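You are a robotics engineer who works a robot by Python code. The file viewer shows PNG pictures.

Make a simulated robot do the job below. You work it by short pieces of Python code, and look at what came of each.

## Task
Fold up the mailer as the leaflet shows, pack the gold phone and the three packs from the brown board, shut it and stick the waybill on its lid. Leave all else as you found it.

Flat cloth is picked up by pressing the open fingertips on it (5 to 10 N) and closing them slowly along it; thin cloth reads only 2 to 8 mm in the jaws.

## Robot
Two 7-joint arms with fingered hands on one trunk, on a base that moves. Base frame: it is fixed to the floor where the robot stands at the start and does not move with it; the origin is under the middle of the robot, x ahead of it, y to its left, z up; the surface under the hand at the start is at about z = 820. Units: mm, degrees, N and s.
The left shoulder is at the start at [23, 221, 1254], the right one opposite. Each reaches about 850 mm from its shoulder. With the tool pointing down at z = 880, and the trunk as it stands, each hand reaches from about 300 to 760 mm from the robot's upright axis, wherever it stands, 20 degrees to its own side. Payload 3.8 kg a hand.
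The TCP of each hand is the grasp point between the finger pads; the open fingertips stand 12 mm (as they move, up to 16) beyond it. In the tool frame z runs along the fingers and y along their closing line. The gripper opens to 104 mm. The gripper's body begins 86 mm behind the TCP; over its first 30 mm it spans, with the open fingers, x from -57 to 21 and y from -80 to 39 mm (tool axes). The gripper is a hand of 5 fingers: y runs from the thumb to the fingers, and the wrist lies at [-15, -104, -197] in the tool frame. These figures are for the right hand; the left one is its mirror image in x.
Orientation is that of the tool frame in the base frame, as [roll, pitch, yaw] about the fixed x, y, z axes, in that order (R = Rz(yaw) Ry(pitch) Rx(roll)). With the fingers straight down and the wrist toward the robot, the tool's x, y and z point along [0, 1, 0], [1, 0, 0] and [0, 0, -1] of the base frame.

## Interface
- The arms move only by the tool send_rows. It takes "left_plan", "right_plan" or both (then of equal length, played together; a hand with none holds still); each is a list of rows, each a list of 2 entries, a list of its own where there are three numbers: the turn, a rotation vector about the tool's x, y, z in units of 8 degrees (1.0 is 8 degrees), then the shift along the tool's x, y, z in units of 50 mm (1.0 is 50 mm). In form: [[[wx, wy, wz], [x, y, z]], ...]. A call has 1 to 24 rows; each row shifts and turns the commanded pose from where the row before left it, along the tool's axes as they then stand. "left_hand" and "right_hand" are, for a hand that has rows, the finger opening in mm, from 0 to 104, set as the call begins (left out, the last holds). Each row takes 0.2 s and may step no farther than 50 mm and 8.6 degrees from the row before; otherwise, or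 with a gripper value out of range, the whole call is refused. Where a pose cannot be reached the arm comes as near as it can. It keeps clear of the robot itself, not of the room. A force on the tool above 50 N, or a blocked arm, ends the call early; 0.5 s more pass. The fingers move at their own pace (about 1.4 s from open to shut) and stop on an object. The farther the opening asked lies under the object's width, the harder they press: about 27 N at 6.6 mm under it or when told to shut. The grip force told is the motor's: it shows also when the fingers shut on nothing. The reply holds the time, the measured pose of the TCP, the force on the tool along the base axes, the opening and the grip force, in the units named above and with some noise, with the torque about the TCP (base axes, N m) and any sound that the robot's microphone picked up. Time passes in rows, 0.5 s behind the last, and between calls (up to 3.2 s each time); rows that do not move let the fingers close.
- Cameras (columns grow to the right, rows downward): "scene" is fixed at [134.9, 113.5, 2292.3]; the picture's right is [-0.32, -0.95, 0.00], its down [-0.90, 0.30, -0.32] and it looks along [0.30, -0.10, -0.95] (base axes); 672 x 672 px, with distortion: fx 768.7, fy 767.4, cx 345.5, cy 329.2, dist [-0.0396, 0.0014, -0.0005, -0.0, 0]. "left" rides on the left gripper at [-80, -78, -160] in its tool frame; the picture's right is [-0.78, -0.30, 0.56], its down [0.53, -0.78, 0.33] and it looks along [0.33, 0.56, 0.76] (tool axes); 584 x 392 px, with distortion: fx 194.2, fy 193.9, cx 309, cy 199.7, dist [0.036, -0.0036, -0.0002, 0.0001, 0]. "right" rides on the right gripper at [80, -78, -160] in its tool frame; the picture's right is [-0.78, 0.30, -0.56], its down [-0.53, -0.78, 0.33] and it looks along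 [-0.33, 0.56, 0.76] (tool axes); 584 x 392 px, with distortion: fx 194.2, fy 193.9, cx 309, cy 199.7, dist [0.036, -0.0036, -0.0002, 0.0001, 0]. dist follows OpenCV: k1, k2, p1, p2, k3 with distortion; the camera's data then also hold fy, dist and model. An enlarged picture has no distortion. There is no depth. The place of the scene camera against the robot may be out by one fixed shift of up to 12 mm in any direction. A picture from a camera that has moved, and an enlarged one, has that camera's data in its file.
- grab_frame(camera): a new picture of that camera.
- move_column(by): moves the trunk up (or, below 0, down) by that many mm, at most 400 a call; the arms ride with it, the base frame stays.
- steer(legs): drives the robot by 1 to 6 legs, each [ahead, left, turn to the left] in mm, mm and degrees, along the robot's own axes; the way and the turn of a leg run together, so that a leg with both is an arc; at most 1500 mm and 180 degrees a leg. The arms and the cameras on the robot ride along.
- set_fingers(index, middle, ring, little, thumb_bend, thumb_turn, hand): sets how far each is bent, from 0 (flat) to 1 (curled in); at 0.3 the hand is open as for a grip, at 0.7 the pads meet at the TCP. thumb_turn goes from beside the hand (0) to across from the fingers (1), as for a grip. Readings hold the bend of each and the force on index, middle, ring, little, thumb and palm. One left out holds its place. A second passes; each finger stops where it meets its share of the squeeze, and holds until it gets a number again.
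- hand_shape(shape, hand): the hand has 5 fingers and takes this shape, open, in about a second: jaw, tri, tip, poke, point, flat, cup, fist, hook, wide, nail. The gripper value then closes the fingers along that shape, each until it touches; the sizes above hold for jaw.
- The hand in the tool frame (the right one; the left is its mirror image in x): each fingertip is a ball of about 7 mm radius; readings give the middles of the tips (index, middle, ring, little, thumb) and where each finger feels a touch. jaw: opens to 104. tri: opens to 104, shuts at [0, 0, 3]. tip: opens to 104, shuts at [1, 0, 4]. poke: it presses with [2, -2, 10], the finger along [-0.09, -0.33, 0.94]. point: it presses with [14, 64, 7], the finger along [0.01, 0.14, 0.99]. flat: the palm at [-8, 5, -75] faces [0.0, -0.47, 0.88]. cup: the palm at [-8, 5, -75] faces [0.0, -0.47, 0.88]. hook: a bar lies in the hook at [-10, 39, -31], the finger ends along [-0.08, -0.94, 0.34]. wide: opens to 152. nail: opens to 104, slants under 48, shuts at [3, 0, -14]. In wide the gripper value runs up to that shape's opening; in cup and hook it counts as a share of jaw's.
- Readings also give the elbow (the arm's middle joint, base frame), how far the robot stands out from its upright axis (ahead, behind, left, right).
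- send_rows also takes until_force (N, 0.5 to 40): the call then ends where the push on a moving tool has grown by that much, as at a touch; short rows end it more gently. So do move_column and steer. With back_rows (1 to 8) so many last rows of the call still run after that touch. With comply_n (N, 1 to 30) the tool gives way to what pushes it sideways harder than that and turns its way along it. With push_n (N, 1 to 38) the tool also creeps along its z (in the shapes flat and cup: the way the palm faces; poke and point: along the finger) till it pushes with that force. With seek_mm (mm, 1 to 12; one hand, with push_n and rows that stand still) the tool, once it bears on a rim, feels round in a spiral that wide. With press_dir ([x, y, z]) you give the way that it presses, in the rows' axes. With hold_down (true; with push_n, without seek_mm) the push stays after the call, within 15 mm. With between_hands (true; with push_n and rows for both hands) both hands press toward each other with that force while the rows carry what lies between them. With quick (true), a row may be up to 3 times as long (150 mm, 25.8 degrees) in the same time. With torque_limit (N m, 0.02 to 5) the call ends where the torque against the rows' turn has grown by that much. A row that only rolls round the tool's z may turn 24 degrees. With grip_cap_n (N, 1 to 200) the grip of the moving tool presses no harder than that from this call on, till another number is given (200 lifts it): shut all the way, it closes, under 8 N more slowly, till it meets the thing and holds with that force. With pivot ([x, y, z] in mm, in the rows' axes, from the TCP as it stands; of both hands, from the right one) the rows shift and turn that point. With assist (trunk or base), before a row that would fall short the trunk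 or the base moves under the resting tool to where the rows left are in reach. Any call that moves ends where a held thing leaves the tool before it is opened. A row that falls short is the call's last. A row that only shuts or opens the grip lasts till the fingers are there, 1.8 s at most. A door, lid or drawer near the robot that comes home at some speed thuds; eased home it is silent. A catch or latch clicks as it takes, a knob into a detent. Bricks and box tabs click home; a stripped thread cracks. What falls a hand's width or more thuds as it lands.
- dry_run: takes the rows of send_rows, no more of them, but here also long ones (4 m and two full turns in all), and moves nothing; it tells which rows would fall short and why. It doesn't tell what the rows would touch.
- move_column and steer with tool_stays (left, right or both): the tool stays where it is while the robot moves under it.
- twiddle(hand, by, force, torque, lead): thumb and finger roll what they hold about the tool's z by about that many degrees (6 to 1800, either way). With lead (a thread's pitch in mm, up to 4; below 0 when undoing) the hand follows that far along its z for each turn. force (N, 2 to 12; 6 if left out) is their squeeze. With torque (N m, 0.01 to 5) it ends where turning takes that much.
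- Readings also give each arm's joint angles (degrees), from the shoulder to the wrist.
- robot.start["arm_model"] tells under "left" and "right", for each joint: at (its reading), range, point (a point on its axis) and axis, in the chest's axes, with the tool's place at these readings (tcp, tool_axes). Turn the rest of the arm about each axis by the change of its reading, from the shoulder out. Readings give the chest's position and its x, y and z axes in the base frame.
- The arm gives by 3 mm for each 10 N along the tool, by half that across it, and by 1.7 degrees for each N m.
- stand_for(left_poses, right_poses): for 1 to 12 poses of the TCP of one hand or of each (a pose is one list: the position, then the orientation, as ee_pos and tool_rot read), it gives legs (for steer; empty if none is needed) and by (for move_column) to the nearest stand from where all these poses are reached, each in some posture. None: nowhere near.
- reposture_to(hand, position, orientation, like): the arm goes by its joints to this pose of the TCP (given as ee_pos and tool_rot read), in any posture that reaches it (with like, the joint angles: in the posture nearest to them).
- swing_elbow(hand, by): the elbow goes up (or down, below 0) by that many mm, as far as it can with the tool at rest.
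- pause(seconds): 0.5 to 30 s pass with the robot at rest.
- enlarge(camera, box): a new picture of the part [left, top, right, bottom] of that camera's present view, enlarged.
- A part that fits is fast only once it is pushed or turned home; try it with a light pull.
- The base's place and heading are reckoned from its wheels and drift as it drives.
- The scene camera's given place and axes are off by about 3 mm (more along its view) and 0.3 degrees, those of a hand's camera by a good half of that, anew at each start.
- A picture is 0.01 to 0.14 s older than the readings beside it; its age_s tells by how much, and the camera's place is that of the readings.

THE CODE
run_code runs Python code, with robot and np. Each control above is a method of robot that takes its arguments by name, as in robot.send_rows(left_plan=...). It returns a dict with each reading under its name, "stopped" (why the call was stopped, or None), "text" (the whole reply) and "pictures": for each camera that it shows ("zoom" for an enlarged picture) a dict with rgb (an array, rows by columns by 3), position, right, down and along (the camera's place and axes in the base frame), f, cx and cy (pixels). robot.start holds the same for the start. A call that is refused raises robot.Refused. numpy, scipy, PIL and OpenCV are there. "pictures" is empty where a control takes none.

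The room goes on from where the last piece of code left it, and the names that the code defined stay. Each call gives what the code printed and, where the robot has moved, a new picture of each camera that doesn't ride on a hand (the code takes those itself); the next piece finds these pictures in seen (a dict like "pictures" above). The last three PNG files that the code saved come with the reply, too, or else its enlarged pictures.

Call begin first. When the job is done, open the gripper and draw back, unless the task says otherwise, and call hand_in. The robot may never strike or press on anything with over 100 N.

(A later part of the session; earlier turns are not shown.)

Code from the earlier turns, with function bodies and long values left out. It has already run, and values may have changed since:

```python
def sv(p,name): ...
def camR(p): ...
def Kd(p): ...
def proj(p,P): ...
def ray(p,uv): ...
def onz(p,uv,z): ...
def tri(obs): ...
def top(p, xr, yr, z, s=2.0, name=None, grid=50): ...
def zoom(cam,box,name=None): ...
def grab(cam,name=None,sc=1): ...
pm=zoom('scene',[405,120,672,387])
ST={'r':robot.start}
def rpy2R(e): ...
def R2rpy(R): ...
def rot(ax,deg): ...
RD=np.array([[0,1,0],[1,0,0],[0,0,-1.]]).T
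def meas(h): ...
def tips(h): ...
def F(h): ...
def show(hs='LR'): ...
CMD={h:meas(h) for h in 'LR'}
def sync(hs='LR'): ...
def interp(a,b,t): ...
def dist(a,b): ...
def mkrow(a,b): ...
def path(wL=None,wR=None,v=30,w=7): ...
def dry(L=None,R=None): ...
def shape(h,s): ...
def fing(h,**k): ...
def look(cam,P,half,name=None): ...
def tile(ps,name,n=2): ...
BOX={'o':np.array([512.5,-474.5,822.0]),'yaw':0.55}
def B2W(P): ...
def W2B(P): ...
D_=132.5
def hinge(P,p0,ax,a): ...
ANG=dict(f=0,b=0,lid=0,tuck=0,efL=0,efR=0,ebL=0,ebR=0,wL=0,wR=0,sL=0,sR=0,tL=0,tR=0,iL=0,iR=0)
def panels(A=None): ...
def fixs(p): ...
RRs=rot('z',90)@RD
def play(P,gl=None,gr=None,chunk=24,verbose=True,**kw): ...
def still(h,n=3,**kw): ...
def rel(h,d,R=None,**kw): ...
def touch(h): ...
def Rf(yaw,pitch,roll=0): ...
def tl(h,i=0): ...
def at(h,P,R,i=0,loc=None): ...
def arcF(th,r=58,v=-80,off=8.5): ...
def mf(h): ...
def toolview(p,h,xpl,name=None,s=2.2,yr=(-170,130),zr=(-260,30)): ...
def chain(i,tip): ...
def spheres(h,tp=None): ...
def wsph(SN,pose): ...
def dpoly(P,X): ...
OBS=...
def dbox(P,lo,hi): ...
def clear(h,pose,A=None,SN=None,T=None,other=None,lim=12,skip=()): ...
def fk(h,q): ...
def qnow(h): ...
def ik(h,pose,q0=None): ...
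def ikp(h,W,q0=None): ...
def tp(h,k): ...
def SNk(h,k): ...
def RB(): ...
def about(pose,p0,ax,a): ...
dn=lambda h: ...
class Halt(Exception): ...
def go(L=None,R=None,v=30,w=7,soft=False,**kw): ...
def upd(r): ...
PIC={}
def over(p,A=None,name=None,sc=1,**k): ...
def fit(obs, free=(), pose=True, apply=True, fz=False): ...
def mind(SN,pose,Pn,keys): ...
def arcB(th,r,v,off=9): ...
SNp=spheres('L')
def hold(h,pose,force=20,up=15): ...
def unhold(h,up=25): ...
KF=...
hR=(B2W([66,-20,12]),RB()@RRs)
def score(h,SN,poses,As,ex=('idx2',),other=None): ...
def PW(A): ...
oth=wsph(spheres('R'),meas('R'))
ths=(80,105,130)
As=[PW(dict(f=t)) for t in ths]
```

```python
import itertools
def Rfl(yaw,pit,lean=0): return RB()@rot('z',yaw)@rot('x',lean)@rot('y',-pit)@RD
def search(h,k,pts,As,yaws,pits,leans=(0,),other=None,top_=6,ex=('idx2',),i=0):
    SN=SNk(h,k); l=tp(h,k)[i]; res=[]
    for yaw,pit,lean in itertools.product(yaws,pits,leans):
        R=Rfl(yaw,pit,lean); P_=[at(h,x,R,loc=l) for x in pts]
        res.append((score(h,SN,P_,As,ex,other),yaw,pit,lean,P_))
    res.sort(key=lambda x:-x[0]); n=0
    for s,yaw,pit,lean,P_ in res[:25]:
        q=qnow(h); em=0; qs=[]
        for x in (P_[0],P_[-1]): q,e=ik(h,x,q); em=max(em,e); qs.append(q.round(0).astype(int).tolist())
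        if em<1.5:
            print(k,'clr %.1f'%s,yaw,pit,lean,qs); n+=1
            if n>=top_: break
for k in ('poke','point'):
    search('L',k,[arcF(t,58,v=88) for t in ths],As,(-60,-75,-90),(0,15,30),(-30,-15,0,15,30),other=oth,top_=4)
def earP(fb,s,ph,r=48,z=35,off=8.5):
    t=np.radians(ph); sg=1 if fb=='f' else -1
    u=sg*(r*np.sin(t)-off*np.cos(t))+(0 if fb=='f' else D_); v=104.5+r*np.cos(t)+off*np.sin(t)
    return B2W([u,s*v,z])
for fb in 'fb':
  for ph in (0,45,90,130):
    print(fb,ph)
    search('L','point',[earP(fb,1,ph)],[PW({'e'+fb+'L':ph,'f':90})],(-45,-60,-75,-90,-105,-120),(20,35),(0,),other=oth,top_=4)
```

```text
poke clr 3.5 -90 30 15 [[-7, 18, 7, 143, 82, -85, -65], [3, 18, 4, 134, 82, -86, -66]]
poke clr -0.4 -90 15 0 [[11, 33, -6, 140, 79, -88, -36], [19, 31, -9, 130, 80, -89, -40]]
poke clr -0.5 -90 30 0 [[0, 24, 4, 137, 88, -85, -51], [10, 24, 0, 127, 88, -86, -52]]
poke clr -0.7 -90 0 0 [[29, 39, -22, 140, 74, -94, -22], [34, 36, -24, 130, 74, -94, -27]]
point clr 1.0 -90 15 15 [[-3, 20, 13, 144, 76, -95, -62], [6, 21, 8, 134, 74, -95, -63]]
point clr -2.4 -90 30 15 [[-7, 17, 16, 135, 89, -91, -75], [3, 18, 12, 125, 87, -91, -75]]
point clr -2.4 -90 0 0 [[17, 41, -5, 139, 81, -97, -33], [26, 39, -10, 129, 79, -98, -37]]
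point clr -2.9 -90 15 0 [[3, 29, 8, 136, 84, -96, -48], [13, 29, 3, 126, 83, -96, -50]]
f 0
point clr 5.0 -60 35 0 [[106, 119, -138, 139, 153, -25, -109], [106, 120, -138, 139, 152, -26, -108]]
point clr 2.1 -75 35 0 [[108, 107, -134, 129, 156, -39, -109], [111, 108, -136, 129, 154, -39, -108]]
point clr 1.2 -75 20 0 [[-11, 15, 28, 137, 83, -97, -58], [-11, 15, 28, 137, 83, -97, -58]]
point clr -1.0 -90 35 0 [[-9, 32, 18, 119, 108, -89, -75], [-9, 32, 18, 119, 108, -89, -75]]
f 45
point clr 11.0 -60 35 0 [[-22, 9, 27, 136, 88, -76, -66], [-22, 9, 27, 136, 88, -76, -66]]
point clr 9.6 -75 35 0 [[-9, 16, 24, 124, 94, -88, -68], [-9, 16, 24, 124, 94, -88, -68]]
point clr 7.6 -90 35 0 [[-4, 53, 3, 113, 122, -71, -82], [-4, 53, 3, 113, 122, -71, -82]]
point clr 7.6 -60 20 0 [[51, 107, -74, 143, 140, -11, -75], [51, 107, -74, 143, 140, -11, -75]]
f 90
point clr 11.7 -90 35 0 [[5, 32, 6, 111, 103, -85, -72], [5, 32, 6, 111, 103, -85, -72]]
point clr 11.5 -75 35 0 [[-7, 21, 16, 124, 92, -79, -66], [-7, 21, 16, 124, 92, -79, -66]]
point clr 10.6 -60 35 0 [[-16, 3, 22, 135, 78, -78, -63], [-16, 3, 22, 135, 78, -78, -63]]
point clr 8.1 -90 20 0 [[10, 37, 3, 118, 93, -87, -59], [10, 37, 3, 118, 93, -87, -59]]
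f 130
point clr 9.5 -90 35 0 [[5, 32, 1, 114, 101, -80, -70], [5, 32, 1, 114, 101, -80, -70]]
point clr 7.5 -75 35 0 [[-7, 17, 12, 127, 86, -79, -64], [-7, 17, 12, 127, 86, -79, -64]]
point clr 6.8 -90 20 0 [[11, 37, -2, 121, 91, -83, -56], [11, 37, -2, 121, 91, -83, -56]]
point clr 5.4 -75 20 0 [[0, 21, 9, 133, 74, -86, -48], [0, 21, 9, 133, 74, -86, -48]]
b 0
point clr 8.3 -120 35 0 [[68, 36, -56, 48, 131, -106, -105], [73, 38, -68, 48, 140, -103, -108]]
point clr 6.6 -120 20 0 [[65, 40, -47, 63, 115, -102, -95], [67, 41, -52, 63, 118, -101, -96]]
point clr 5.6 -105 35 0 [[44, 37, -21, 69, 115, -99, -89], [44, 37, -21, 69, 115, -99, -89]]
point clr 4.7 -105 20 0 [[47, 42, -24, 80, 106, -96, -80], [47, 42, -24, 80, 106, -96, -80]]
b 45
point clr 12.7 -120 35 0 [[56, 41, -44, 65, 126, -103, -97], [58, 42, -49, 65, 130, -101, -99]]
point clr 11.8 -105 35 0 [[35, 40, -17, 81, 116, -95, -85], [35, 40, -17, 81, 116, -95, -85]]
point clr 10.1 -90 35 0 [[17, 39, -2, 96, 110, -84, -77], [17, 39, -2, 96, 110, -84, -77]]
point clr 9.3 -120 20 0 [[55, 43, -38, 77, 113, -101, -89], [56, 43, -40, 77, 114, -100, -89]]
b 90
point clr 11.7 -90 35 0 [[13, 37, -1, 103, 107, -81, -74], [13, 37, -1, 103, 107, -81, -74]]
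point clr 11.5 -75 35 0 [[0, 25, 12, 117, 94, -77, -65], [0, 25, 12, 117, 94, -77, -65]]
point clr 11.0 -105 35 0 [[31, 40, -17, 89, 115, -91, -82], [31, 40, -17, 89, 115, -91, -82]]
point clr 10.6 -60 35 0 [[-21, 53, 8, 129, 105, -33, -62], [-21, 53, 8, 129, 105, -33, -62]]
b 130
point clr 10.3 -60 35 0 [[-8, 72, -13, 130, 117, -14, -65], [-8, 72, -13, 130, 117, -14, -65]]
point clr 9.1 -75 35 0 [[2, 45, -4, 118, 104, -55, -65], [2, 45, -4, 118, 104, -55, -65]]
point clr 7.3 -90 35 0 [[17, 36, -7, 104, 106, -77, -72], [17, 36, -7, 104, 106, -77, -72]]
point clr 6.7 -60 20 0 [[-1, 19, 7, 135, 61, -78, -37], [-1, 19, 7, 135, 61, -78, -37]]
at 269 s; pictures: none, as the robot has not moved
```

```python
shape('L','poke')
Rp=Rfl(-92,34,16); lp=tp('L','poke')[0]; SNo=SNk('L','poke')
W0=[at('L',B2W([90,215,130]),Rfl(-95,34,5),loc=lp),at('L',B2W([-22,120,110]),Rp,loc=lp),at('L',arcF(77,60,v=88),Rp,loc=lp)]
W1=[at('L',arcF(t,58,v=86),Rp,loc=lp) for t in (85,95,105,115,123,131)]
print(clear('L',W0[2],None,SNo,other=oth),'|',clear('L',W1[-1],dict(f=130),SNo,other=oth))
print(dry(L=W0+W1))
```

```text
f:3.4(idx2) efL:6.3(thb1) | f:-0.7(idx2) efL:10.1(thb1)
every row is in reach
left fingertips at the last pose, as now bent (base frame): [[540.0, -396.0, 873.0], [539.0, -360.0, 910.0], [554.0, -354.0, 916.0], [564.0, -347.0, 927.0], [523.0, -367.0, 903.0]]
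at 272 s; pictures: scene
```

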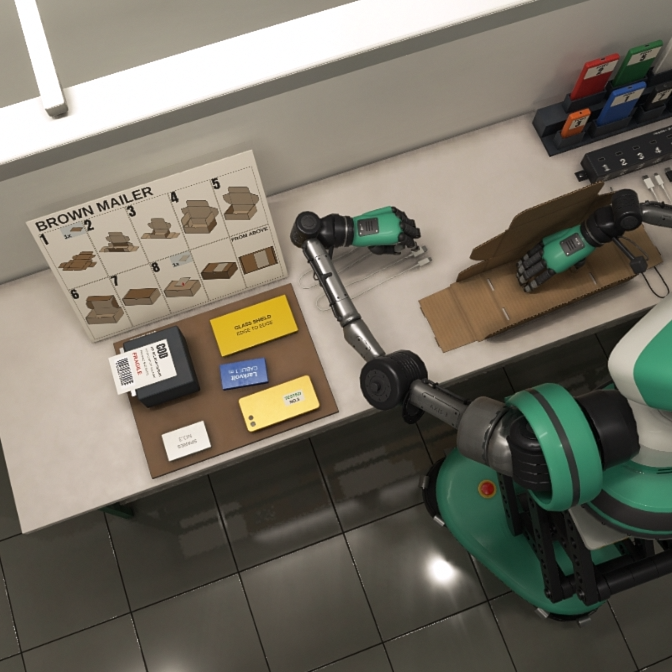

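```python
go(L=W0[:2],v=22); print(ST['r']['left_elbow']); go(L=W0[2],v=10)
go(L=W1,v=6); still('L',3); print(mf('L'),mf('R'),touch('L'),W2B(tips('L')[0])); show()
a=over(zoom('scene',[450,200,672,387]),dict(f=130))
go(L=[at('L',arcF(t,59,v=86),Rp,loc=lp) for t in (118,105,92,80)],v=8)
over(grab('left'),dict(f=90),name='l.png',sc=2); b=over(zoom('scene',[450,200,672,387]),dict(f=90)); tile([a,b],'s.png')
```

```text
[191.0, -31.4, 911.1]
[-2.9  0.6  1.2] [ 0.1 -6.3 21.9] [[2.8, 2.9, 10.5], None, None, None, None] [29.3 82.9 50.6]
L p [ 539.6 -390.2  875.3] rpy [145.7 -16.3   2. ] F [-2.5  0.4  2.1] gap 0.1 ff [3.2, 0.0, 0.0, 0.0, 0.0, 0.0] q [4, 44, -5, 130, 102, -63, -73]
R p [ 582.4 -491.4  832.2] rpy [ 178.8    0.8 -175.4] F [-0.3 -6.5 22.3] gap 93.0 ff [0.0, 20.3, 0.0, 0.1, 2.0, 0.0] q [71, 46, -70, 114, 91, -63, -35]
at 287 s; pictures: scene, l.png, s.png
```

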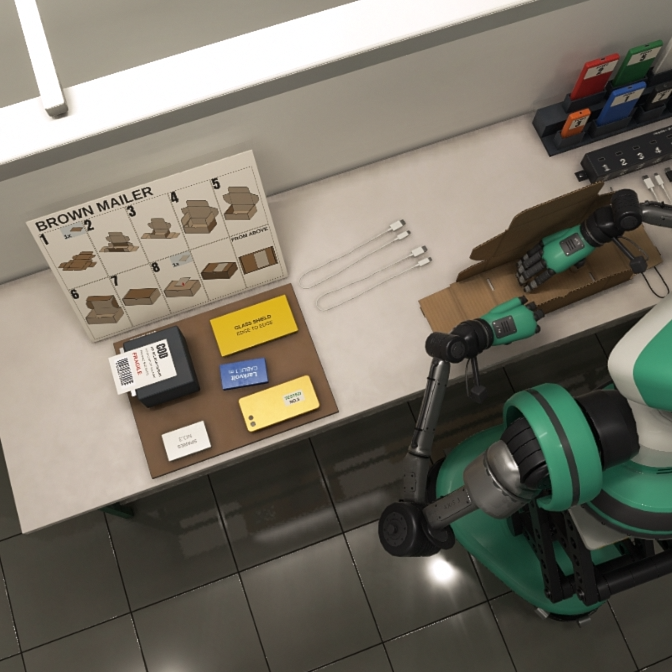

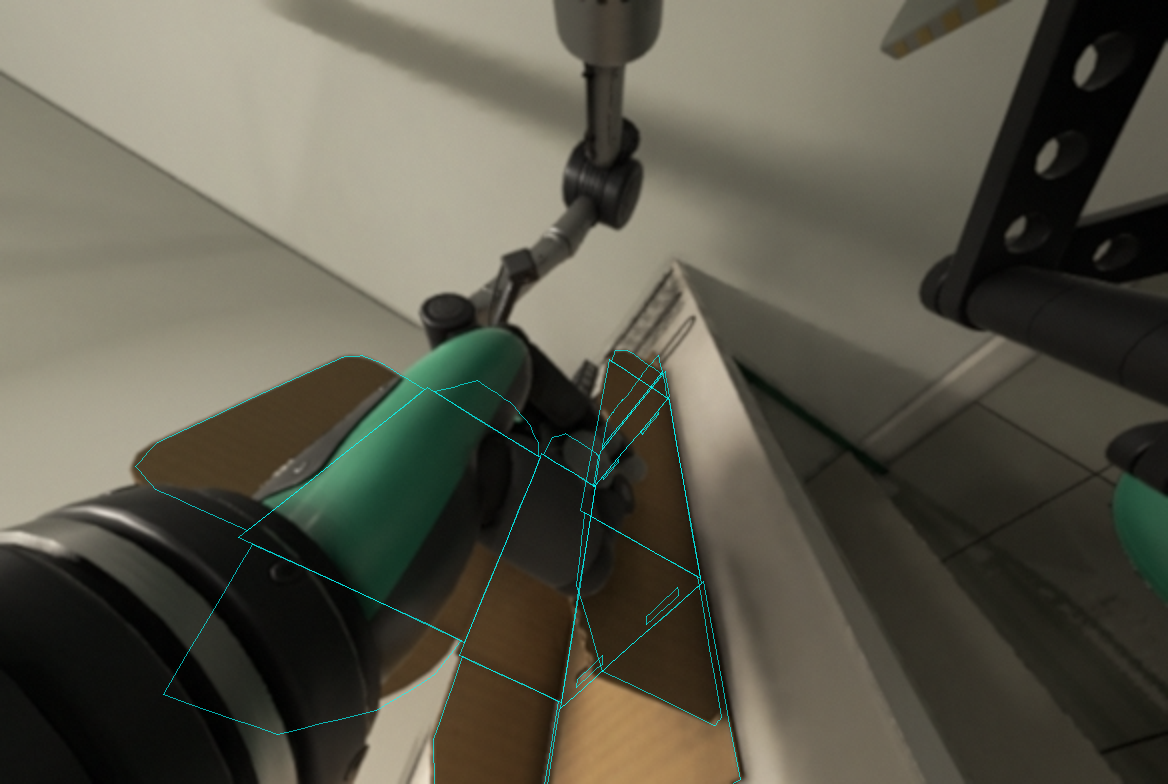

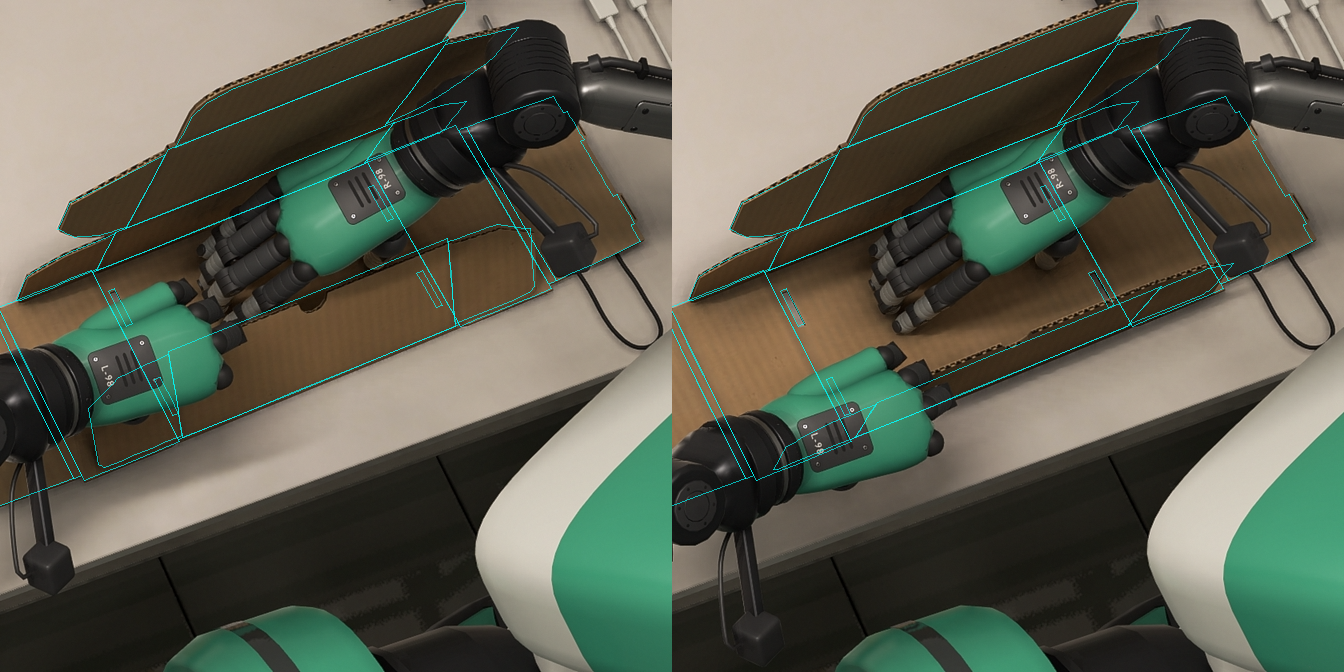

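```python
ANG['f']=93
oth=wsph(spheres('R'),meas('R'))
phs=(0,30,60,90,130)
for k in ('poke','point'):
    search('L',k,[earP('f',1,p_,r=48,z=38) for p_ in phs],[PW({'efL':p_}) for p_ in phs],(-70,-80,-90,-100),(30,40,50,60),(0,10,20),other=oth,top_=4)
for k in ('poke','point'):
    search('L',k,[earP('b',1,p_,r=48,z=36) for p_ in phs],[PW({'ebL':p_,'efL':95}) for p_ in phs],(-80,-90,-100,-110),(30,40,50,60),(-10,0,10),other=oth,top_=4)
```

```text
poke clr 4.6 -90 60 10 [[-12, 30, 12, 117, 129, -82, -95], [2, 25, -1, 112, 120, -75, -91]]
poke clr 4.5 -100 60 20 [[-4, 32, 7, 111, 130, -92, -103], [10, 26, -5, 105, 122, -86, -100]]
poke clr 4.5 -80 60 0 [[-20, 26, 16, 122, 127, -73, -87], [-6, 24, 2, 118, 117, -65, -82]]
poke clr 4.1 -100 60 10 [[-4, 33, 6, 111, 131, -90, -94], [11, 27, -6, 104, 123, -84, -91]]
point clr 5.7 -80 40 10 [[-24, 33, 23, 125, 114, -72, -90], [-8, 33, 6, 122, 103, -65, -81]]
point clr 5.5 -90 40 20 [[-16, 37, 18, 120, 117, -78, -100], [1, 34, 2, 116, 107, -72, -93]]
point clr 5.5 -70 40 0 [[-32, 29, 26, 130, 112, -66, -80], [-16, 30, 9, 128, 98, -58, -69]]
point clr 4.4 -100 30 20 [[-10, 46, 14, 121, 114, -80, -96], [10, 39, -4, 115, 104, -76, -87]]
poke clr -1.5 -80 60 -10 [[14, 29, 2, 94, 124, -74, -75], [5, 25, -3, 108, 118, -64, -73]]
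poke clr -4.3 -90 40 10 [[22, 37, -5, 99, 112, -78, -81], [15, 35, -9, 114, 105, -68, -74]]
poke clr -4.5 -80 30 10 [[17, 43, -5, 112, 100, -65, -66], [12, 41, -11, 125, 88, -58, -55]]
poke clr -4.7 -80 40 10 [[13, 39, -1, 108, 109, -67, -77], [7, 37, -7, 121, 99, -57, -69]]
point clr 5.0 -110 40 10 [[47, 35, -23, 62, 118, -102, -102], [36, 35, -22, 83, 117, -90, -94]]
point clr 4.9 -100 40 -10 [[38, 33, -12, 69, 113, -100, -78], [27, 31, -12, 89, 111, -90, -71]]
point clr 4.8 -100 40 0 [[36, 33, -10, 72, 111, -99, -86], [25, 31, -10, 91, 109, -89, -79]]
point clr 4.5 -90 40 -10 [[27, 37, -7, 81, 114, -89, -74], [17, 34, -8, 99, 110, -79, -68]]
at 287 s; pictures: none, as the robot has not moved
```

```python
def armclr(h,W,q=None):
    # clearance of elbow / forearm over the table, by the arm model
    q=qnow(h) if q is None else q; out=[]
    for w_ in W:
        q,e=ik(h,w_,q); J=fk(h,q)[2]; seg=np.linspace(J[3],J[5],8); r_=np.r_[58,45,35,32,32,32,40,45]
        out.append(round(float(min((dbox(seg,*OBS[k])-r_).min() for k in ('table','hub','rack','wall')))))
    return out
def earpath(h,fb,ori0,ori1,phmax=128,r=48,z=37):
    s=1 if h=='L' else -1; l=tp(h,'point')[0]
    def O(ph):
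        t=np.clip(ph/128,0,1); o=np.array(ori0)*(1-t)+np.array(ori1)*t
        return Rfl(o[0]*s,o[1],o[2]*s)
    P=lambda ph,r_=r,z_=z: at(h,earP(fb,s,ph,r=r_,z=z_),O(ph),loc=l)
    pre=[P(-12,r+45,z+15),P(-12)]
    sweep=[P(ph) for ph in list(range(0,phmax-5,12))+[phmax]]
    back=[P(ph) for ph in (phmax-15,100,85)]
    out=[(back[-1][0]+RB()@[0,s*75,15],back[-1][1])]
    return pre,sweep,back,out
rel('L',[-5,0,35],v=15); rel('L',[0,90,0],v=20)
shape('L','point')
pre,sweep,back,out=earpath('L','f',(-84,38,12),(-90,38,5))
print(clear('L',pre[0],None,SNp),'|',clear('L',pre[1],None,SNp)); print(armclr('L',pre+sweep[::3])); print(dry(L=pre+sweep))
```

```text
| efL:10.9(idx2)
[67, 52, 52, 51, 50, 48]
every row is in reach
left fingertips at the last pose, as now bent (base frame): [[553.0, -393.0, 853.0], [568.0, -302.0, 863.0], [583.0, -295.0, 866.0], [594.0, -293.0, 869.0], [544.0, -353.0, 859.0]]
at 293 s; pictures: scene
```

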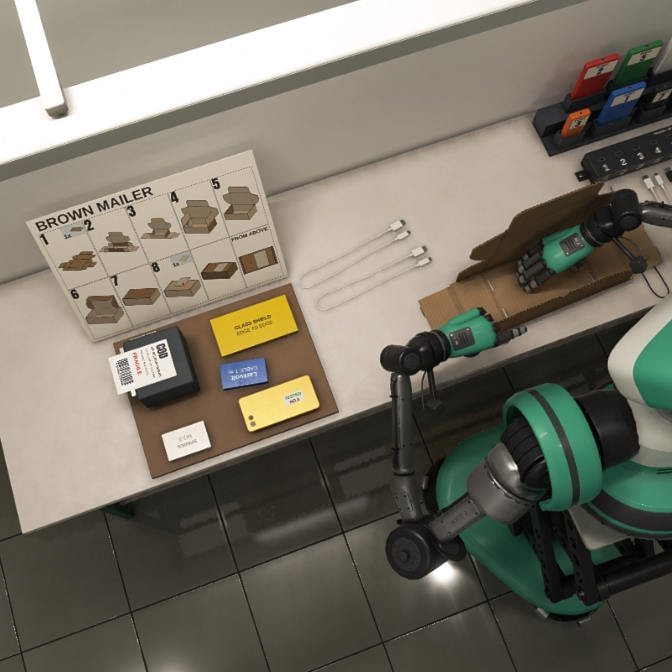

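```python
go(L=[(pre[0][0]+[0,0,50],pre[0][1])]+pre,v=15)
go(L=sweep[:6],v=6); still('L',3); print(mf('L'),touch('L'),ST['r']['left_finger forces'])
a=over(zoom('scene',[420,200,640,400]),dict(efL=60))
go(L=sweep[6:],v=6); still('L',3); print(mf('L'),touch('L'),ST['r']['left_finger forces'])
b=over(zoom('scene',[420,200,640,400]),dict(efL=128))
go(L=back+out,v=10)
c=over(zoom('scene',[420,200,640,400]),dict(efL=95)); tile([a,b,c],'s.png')
over(grab('left'),dict(efL=95),name='l.png',sc=2);
```

```text
[-14.8  10.1   3.7] [[-8.5, 70.3, 3.6], None, None, None, None] [19.0, 0.1, 0.1, 0.0, 0.1, 0.0]
[-2.5 12.6 -1.5] [[-7.9, 66.3, 5.5], None, None, None, None] [15.6, 0.1, 0.0, 0.0, 0.1, 0.0]
at 312 s; pictures: scene, s.png, l.png
```

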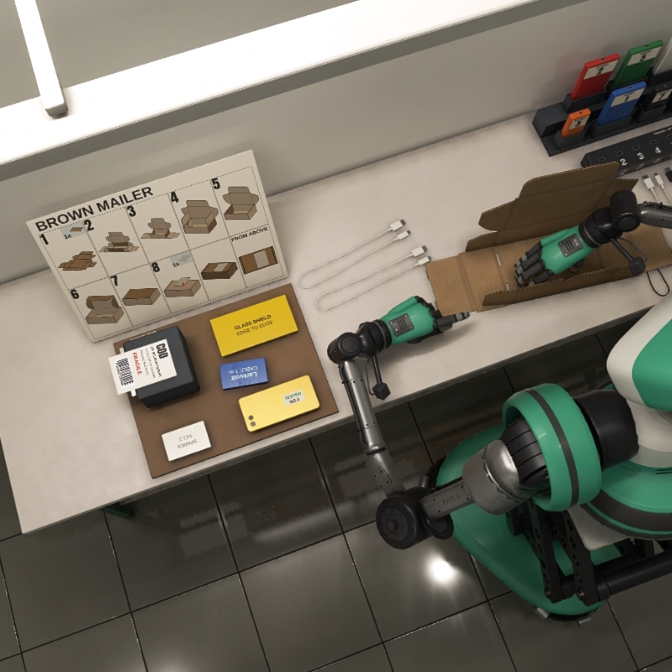

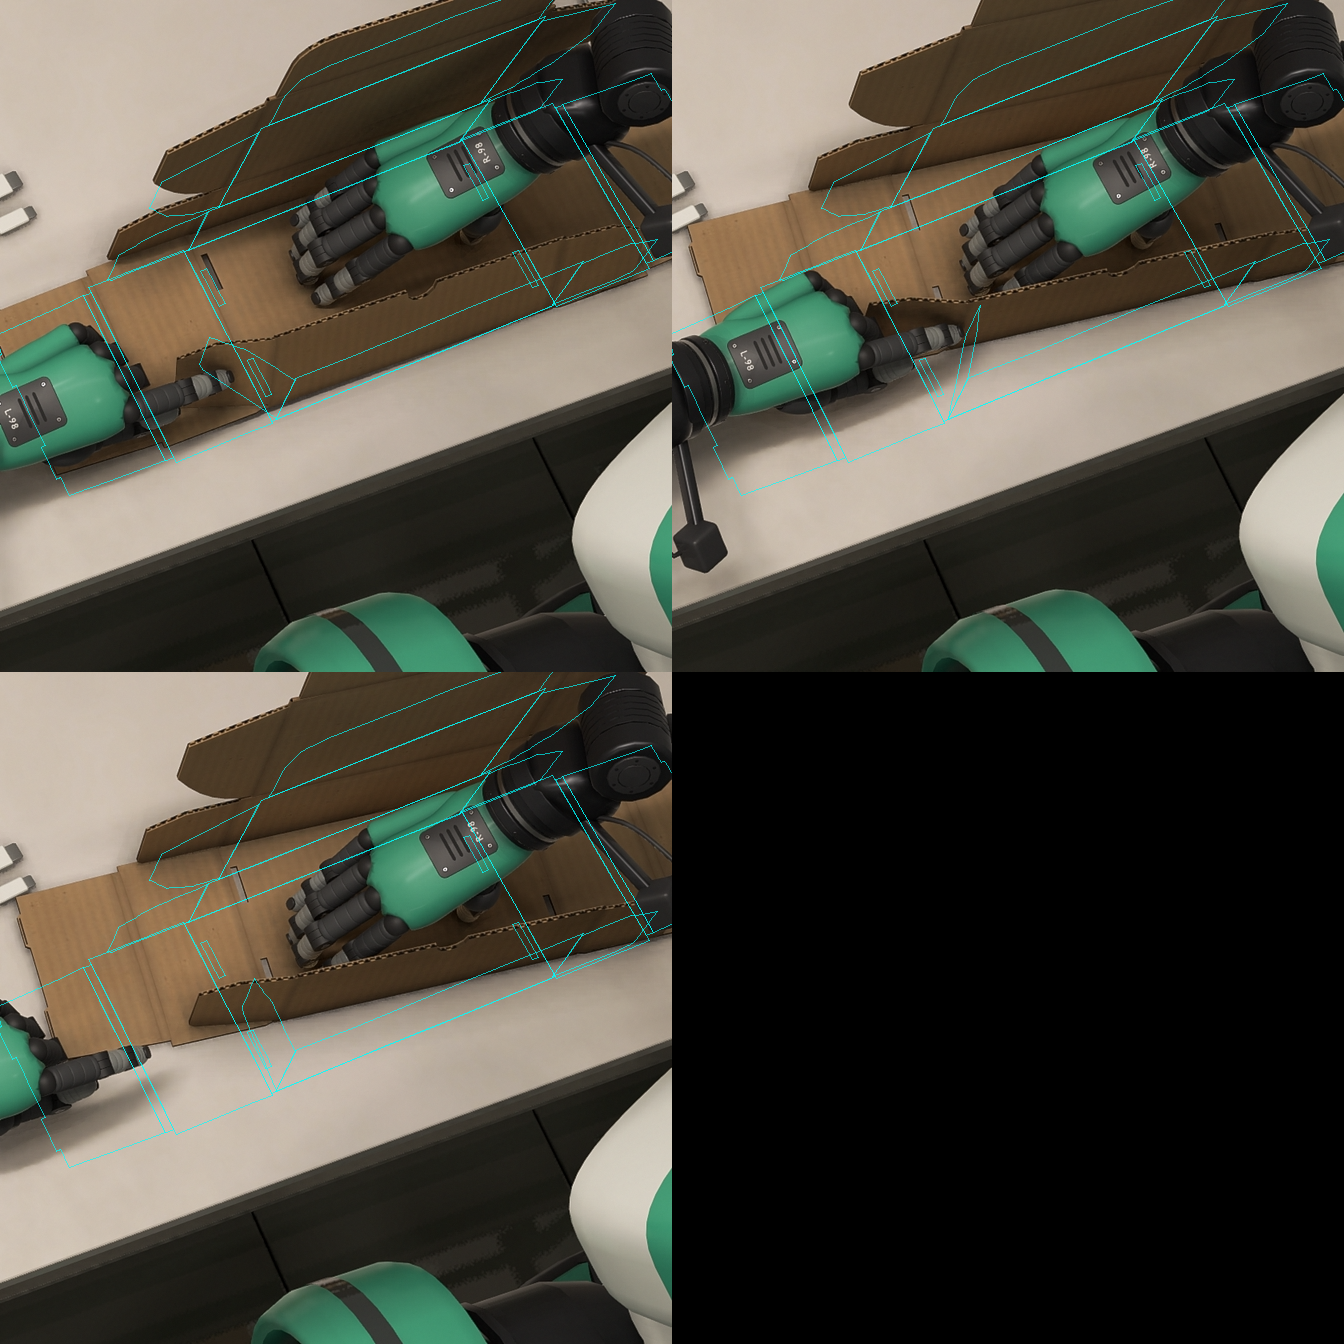

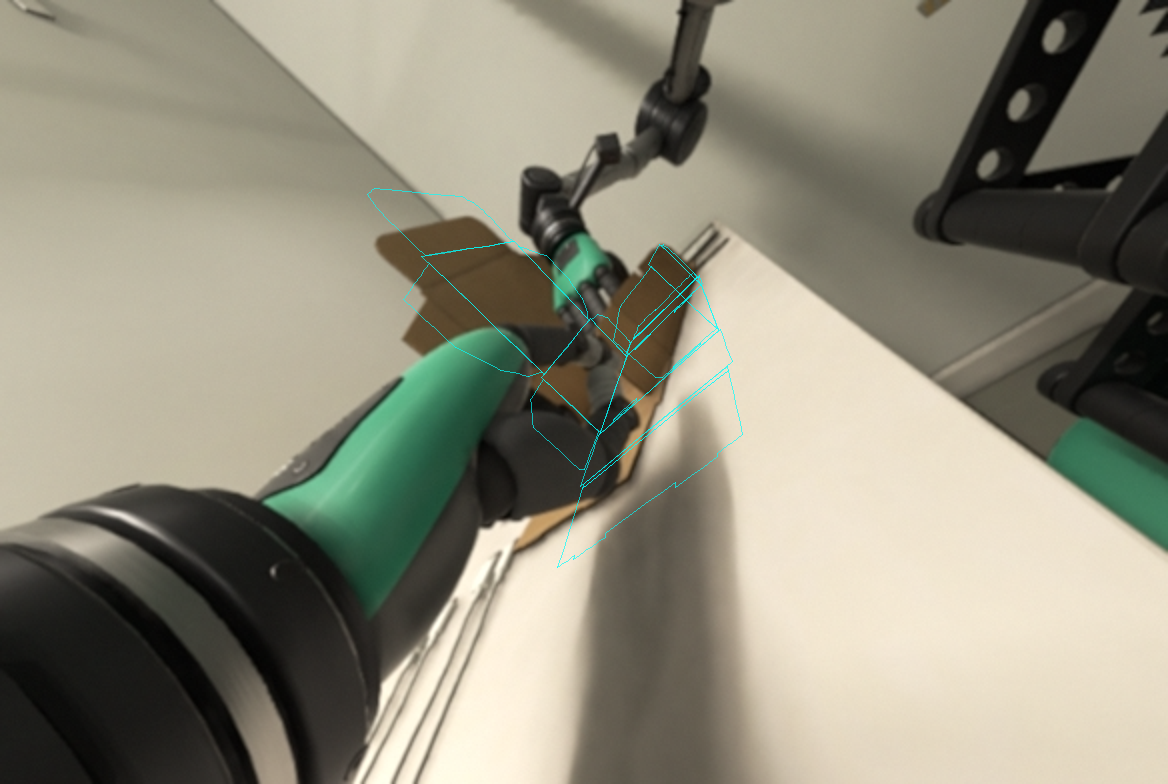

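```python
rel('L',[-10,40,90],v=20)
show()
unhold('R',15)
p,R=CMD['R']
go(R=[(p+[-10,0,40],R),(p+[-40,-40,110],R),(p+[-60,-150,130],R)],v=15)
ps=zoom('scene',[392,110,672,390]); over(ps,name='s.png',sc=1.5,only=[])
over(grab('left'),name='l.png',sc=2,only=[]); over(grab('right'),name='r.png',sc=2,only=[]);
```

```text
L p [ 550.4 -191.8  926.5] rpy [142.   -7.7   6.3] F [-0.1  0.3 -1.2] gap 0.1 ff [0.0, 0.0, 0.0, 0.1, 0.0, 0.0] q [-2, 48, 27, 111, 127, -89, -76]
R p [ 582.2 -488.2  833.2] rpy [ 178.5    1.  -175.4] F [-0.1  1.1 23.6] gap 93.3 ff [0.1, 18.1, 0.0, 0.0, 5.0, 0.0] q [71, 46, -70, 114, 91, -63, -35]
  !! off {'R': array([12.3,  1.7])}
at 321 s; pictures: scene, s.png, l.png, r.png
```

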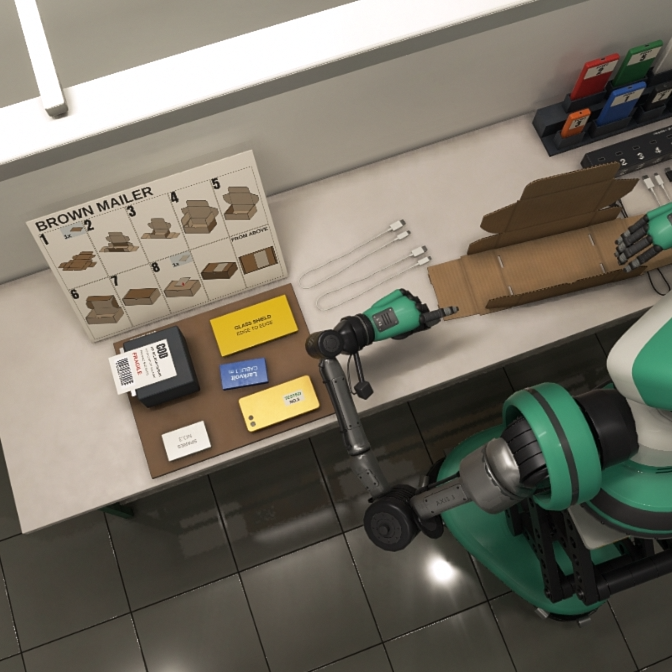

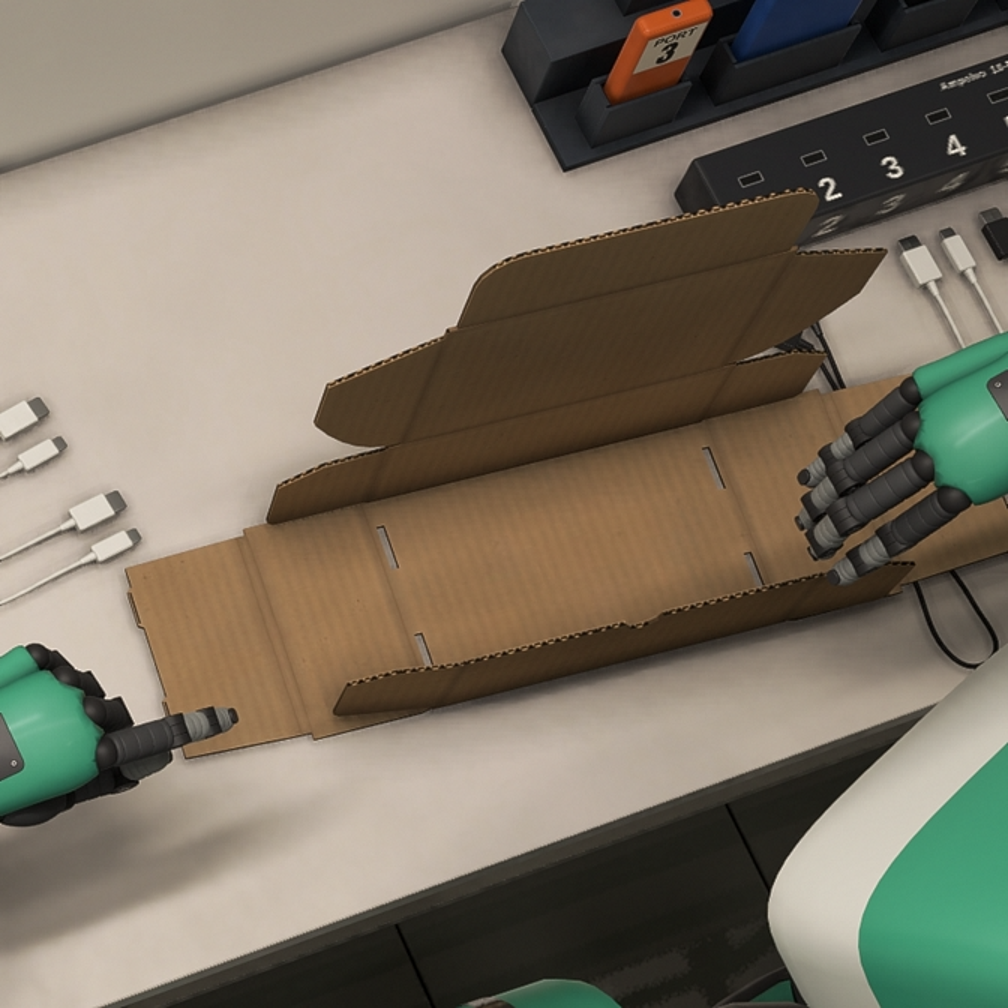

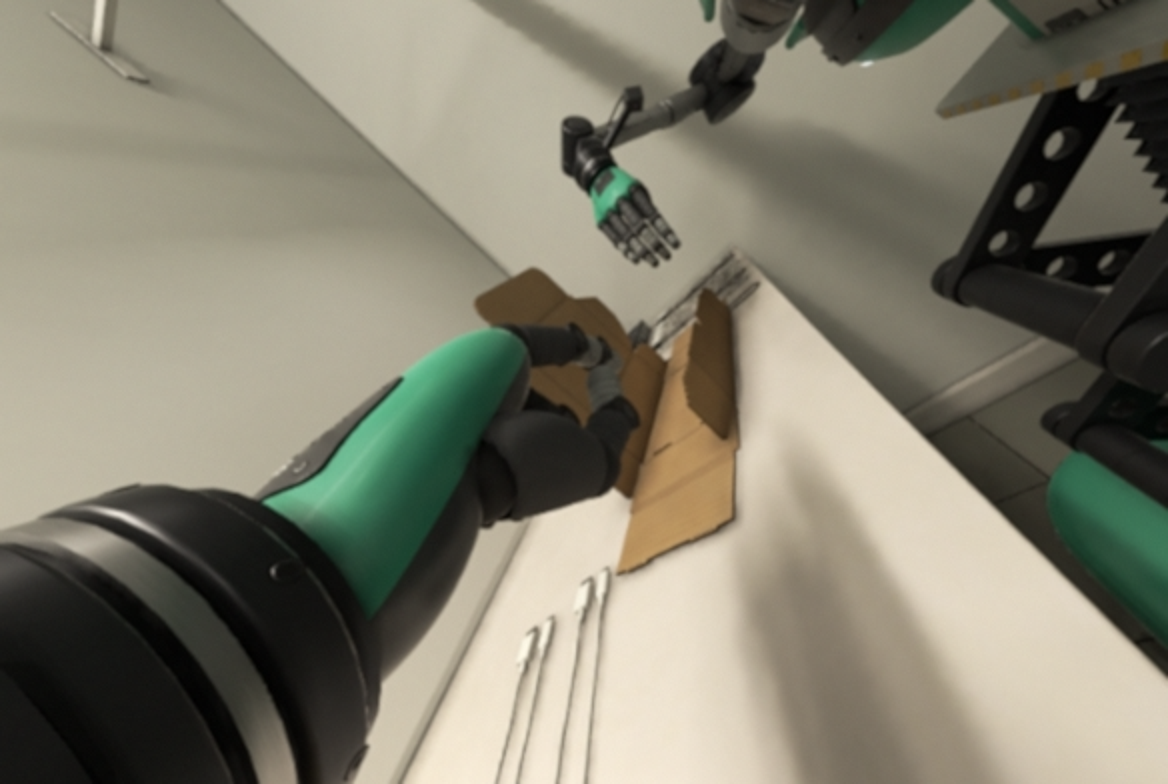

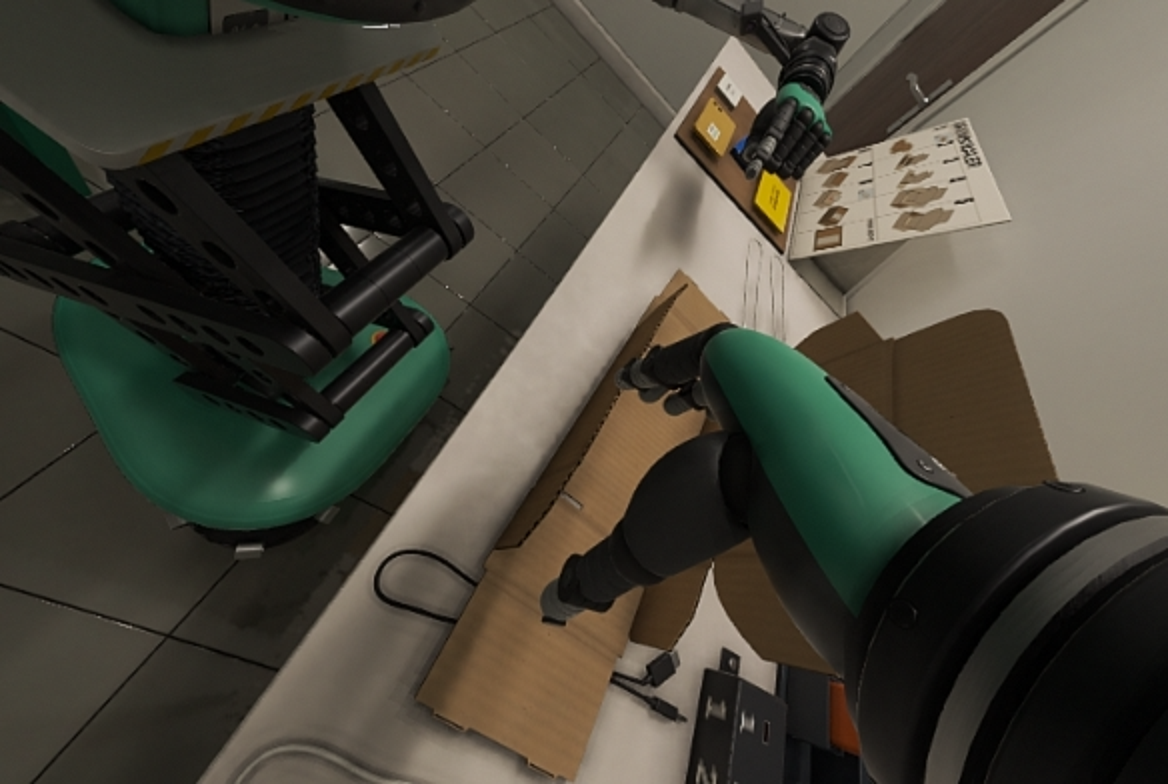

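```python
BOX['yaw']=-7; BOX['o']=np.array([545,-495,822.5]); ANG.update(f=98,b=85,efL=5)
fit({'s':[('iL',1,185,758),('iL',10,125,569),('sL',1,313,740),('sL',2,244,530),('sR',2,818,391),('wL',4,328,385),('wR',4,886,250),('lid',1,446,331),('lid',2,801,250),('efL',3,347,685),('efR',3,913,563),('k2L',2,377,527),('k2R',2,708,447)],
     'r':[('iR',1,418,697),('iR',10,574,780),('iL',1,681,270),('wL',4,858,312),('lid',1,893,339)],
     'l':[('iL',1,733,518),('iL',10,618,573)]},free=('b','lid','f','efL','efR'))
over(PIC['s'][0],name='s.png',sc=1.5)
pr=PIC['r'][0]
top(pr,(440,780),(-850,-600),822,s=2.5,name='t.png',grid=20);
top(fixs(pm),(440,780),(-850,-600),822,s=2.5,name='t0.png',grid=20);
```

```text
o [ 541.6 -503.3  822.5] yaw -3.65 {'b': np.float64(92.5), 'lid': np.float64(-5.3), 'f': np.float64(107.8), 'efL': np.float64(-7.1), 'efR': np.float64(-19.6)} res [0.7 0.4 1.7 1.3 1.9 0.2 1.1 1.1 2.2 0.5 0.4 0.8 1.7 3.8 4.5 1.3 0.4 1.5
 2.  2.3]
at 321 s; pictures: s.png, t.png, t0.png
```

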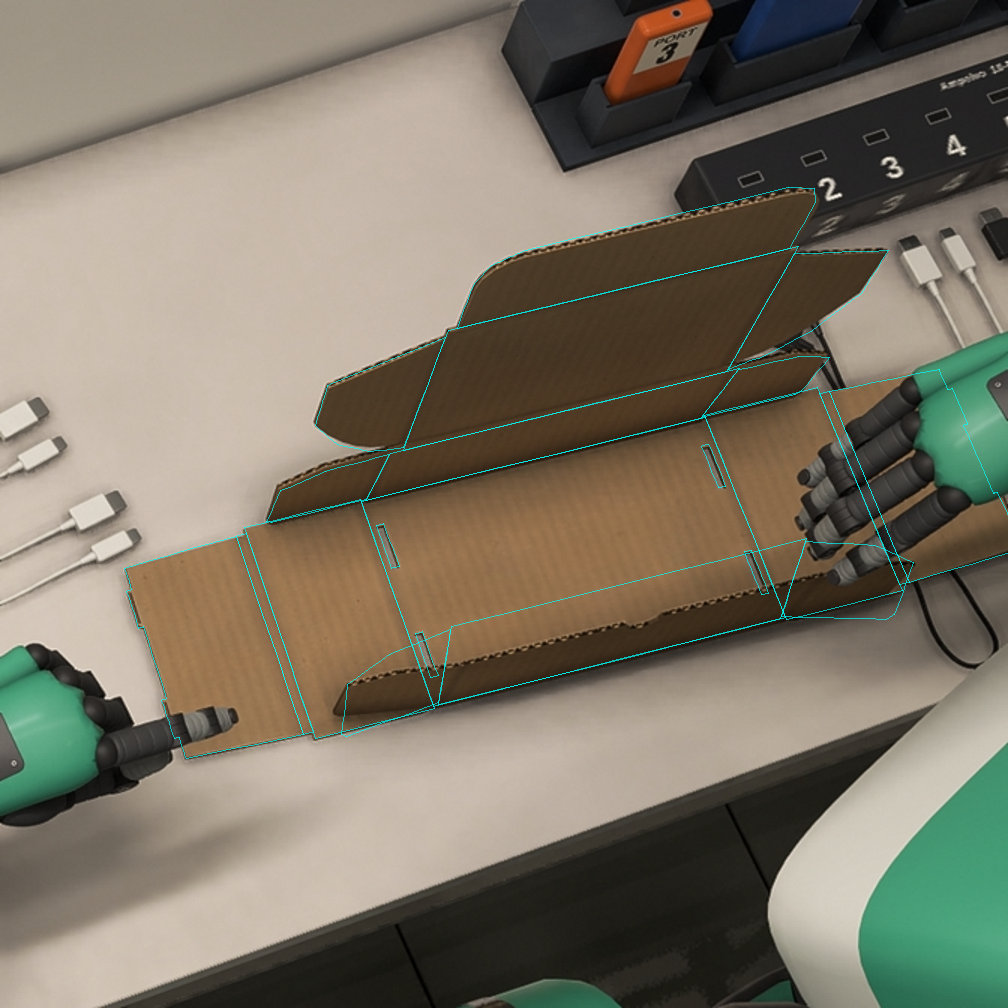

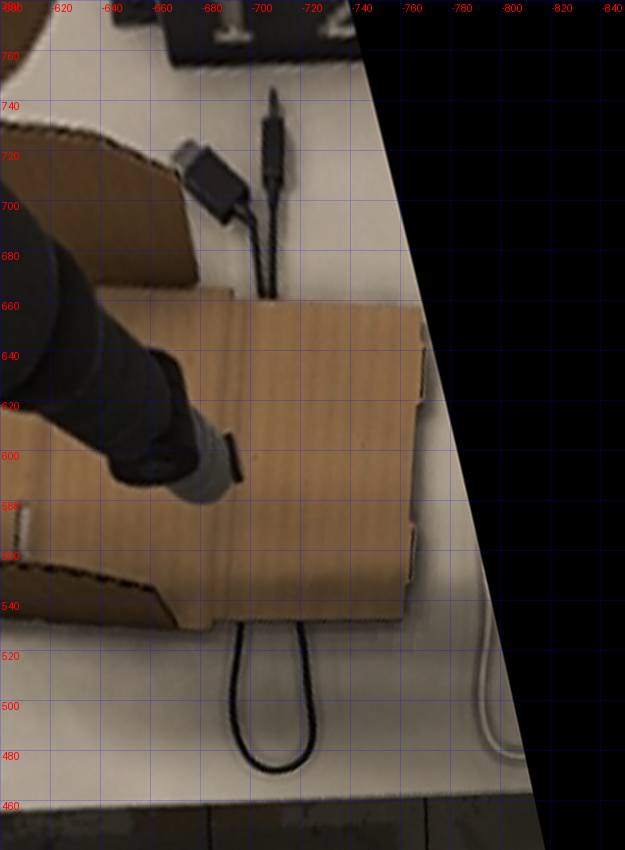

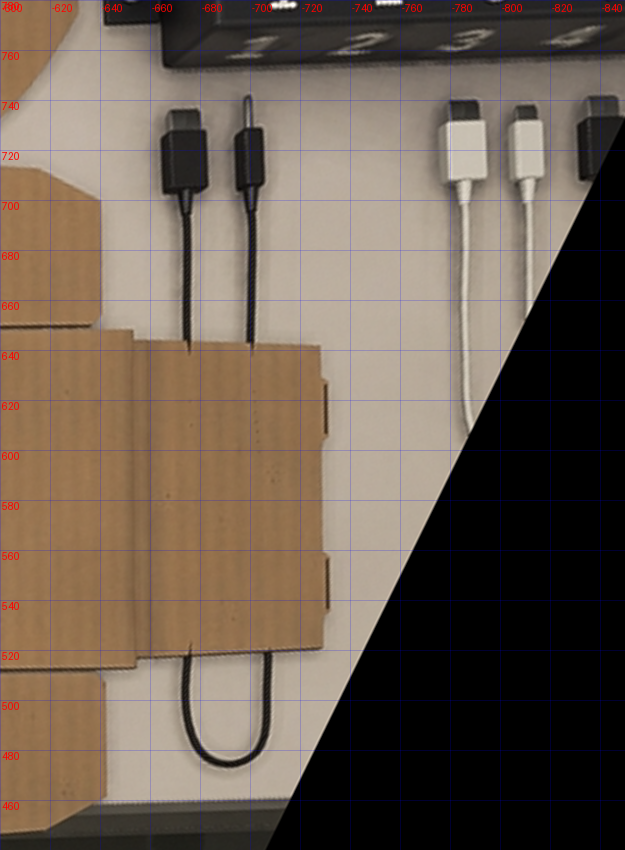

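```python
_panels=panels
def panels(A=None):
    out=_panels(A); a=dict(ANG); a.update(A or {})
    out['kn']=hinge(np.array([[-70.5,10,0],[-70.5,-10,0],[-60,0,0.]]),[0,0,0],[0,1,0],a['f'])
    return out
fit({'s':[('kn',0,621,623),('kn',1,660,614),('efL',3,347,685),('efR',3,913,563),('efL',2,333,712)],'r':[('efR',3,520,547)]},free=('f','efL','efR'),pose=False)
r=upd(robot.move_column(by=110)); sync(); print(r['chest position'],r['stands out'])
shape('R','tip'); still('R',4,gr=44)
Rg=RB()@rot('y',2)@rot('x',20)@RD
gR=(B2W([5,0,47]),Rg)
W=[(B2W([-10,-110,170]),RB()@rot('z',40)@rot('x',10)@RD),(gR[0]+[0,-25,70],Rg),gR]
for w_ in W: print(clear('R',w_,lim=25))
print(dry(R=W)); ikp('R',W); show()
```

```text
o [ 541.6 -503.3  822.5] yaw -3.65 {'f': np.float64(89.3), 'efL': np.float64(8.5), 'efR': np.float64(-1.1)} res [4.1 1.7 0.7 1.9 0.3 2.7]
[161.0, -466.3, 1226.9] [428.0, 389.0, 524.0, 556.0]


f:-0.0(rng1)
every row is in reach
right fingertips at the last pose, as now bent (base frame): [[575.0, -505.0, 866.0], [543.0, -529.0, 912.0], [539.0, -546.0, 914.0], [537.0, -559.0, 917.0], [517.0, -501.0, 869.0]]
   q [28, 75, -31, 139, 73, -58, 23] err 0.0 elbow [ 260. -966. 1154.]
   q [23, 45, -43, 139, 23, -81, 73] err 0.0 elbow [ 294. -879. 1023.]
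   q [19, 40, -50, 130, 12, -73, 75] err 0.0 elbow [ 280. -860. 1000.]
L p [ 552.  -192.4 1034.2] rpy [141.8  -7.5   6.2] F [ 0.3 -0.3  0. ] gap 0.1 ff [0.0, 0.1, 0.0, 0.0, 0.1, 0.0] q [7, 36, 23, 104, 114, -100, -72]
R p [ 520.9 -639.5 1076. ] rpy [-179.7    0.2 -175.5] F [ 0.1 -0.9  0.1] gap 43.4 ff [0.1, 0.1, 0.0, 0.1, 0.1, 0.0] q [49, 64, -31, 122, 110, -87, -42]
at 326 s; pictures: scene
```

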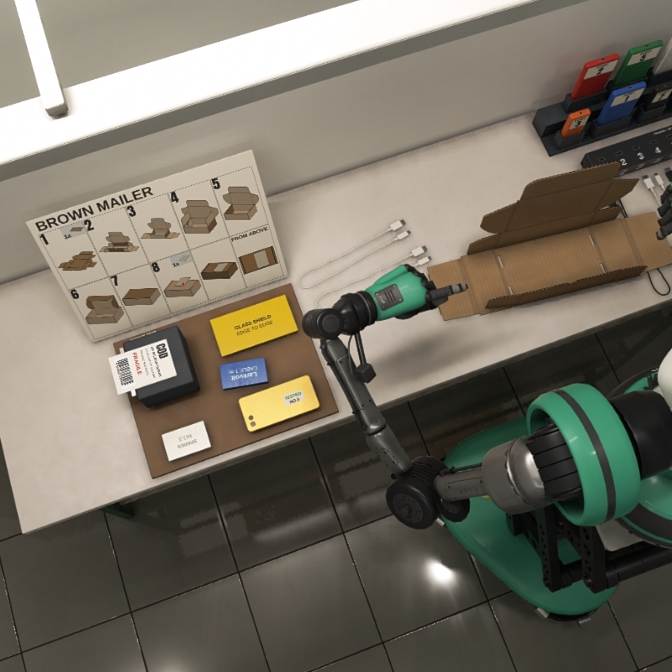

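```python
ANG.update(f=91,efL=8,efR=0)
Rg=RB()@rot('x',8)@RD
gR=(B2W([3,0,50]),Rg)
go(R=[W[0],(gR[0]+[0,-15,70],Rg)],v=20); go(R=gR,v=10); print(W2B(tips('R'))[[0,4]])
still('R',8,gr=0); show('R'); print(W2B(tips('R'))[[0,4]]); f0=mf('R')
go(R=[about((gR[0]+[0,0,dz],Rg),gR[0]+[0,0,dz],RB()@[0,1,0],-a) for dz,a in ((8,4),(20,8),(35,10))],v=5); still('R',6); print(f0,mf('R'),ST['r']['right_moment'])
go(L=at('L',[600,-130,900],Rf(-90,45)),v=25)
over(grab('left'),name='l.png',sc=2); over(grab('right'),name='r.png',sc=2);
```

```text
[[ 30.5   0.4  47.5]
 [-27.1  -0.2  48.9]]
R p [ 546.  -503.5  873.9] rpy [179.8  -8.1  86.2] F [-0.2  0.3 -0.1] gap 0.1 ff [26.0, 0.0, 0.0, 0.0, 25.8, 0.0] q [32, 38, -63, 129, 8, -87, 77]
[[ 7.4  2.1 48.2]
 [-3.3 -0.3 50.1]]
[-0.1 -0.   0.1] [ 0.   0.  -0.4] [-0.01, 0.07, 0.01]
  >> left hand out of reach, approached as far as the arm can: row 9 (row 9: joint 6 at its end (1 is at the shoulder); short by 19.0 mm and 1.0 degrees)
  !! off {'L': array([23.4,  1.2])}
L p [607.4 -95.2 877.2] rpy [135.6  -0.8   0.6] F [-0.6 -0.1  0.1] gap 0.1 ff [0.0, 0.0, 0.1, 0.0, 0.0, 0.1] q [47, 41, -23, 22, 118, -116, -118]
R p [ 545.3 -505.3  909.6] rpy [170.1  -8.1  87.6] F [ 0.5  0.  -0.2] gap 0.1 ff [26.5, 0.1, 0.1, 0.1, 26.5, 0.0] q [32, 39, -66, 136, -2, -89, 79]
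Traceback (most recent call last):
  File "code54", line 8, in <module>
    go(L=at('L',[600,-130,900],Rf(-90,45)),v=25)
    ~~^^^^^^^^^^^^^^^^^^^^^^^^^^^^^^^^^^^^^^^^^^
  File "code30", line 9, in go
    show(); raise Halt('move halted')
            ^^^^^^^^^^^^^^^^^^^^^^^^^
Halt: move halted
at 341 s; pictures: scene
```

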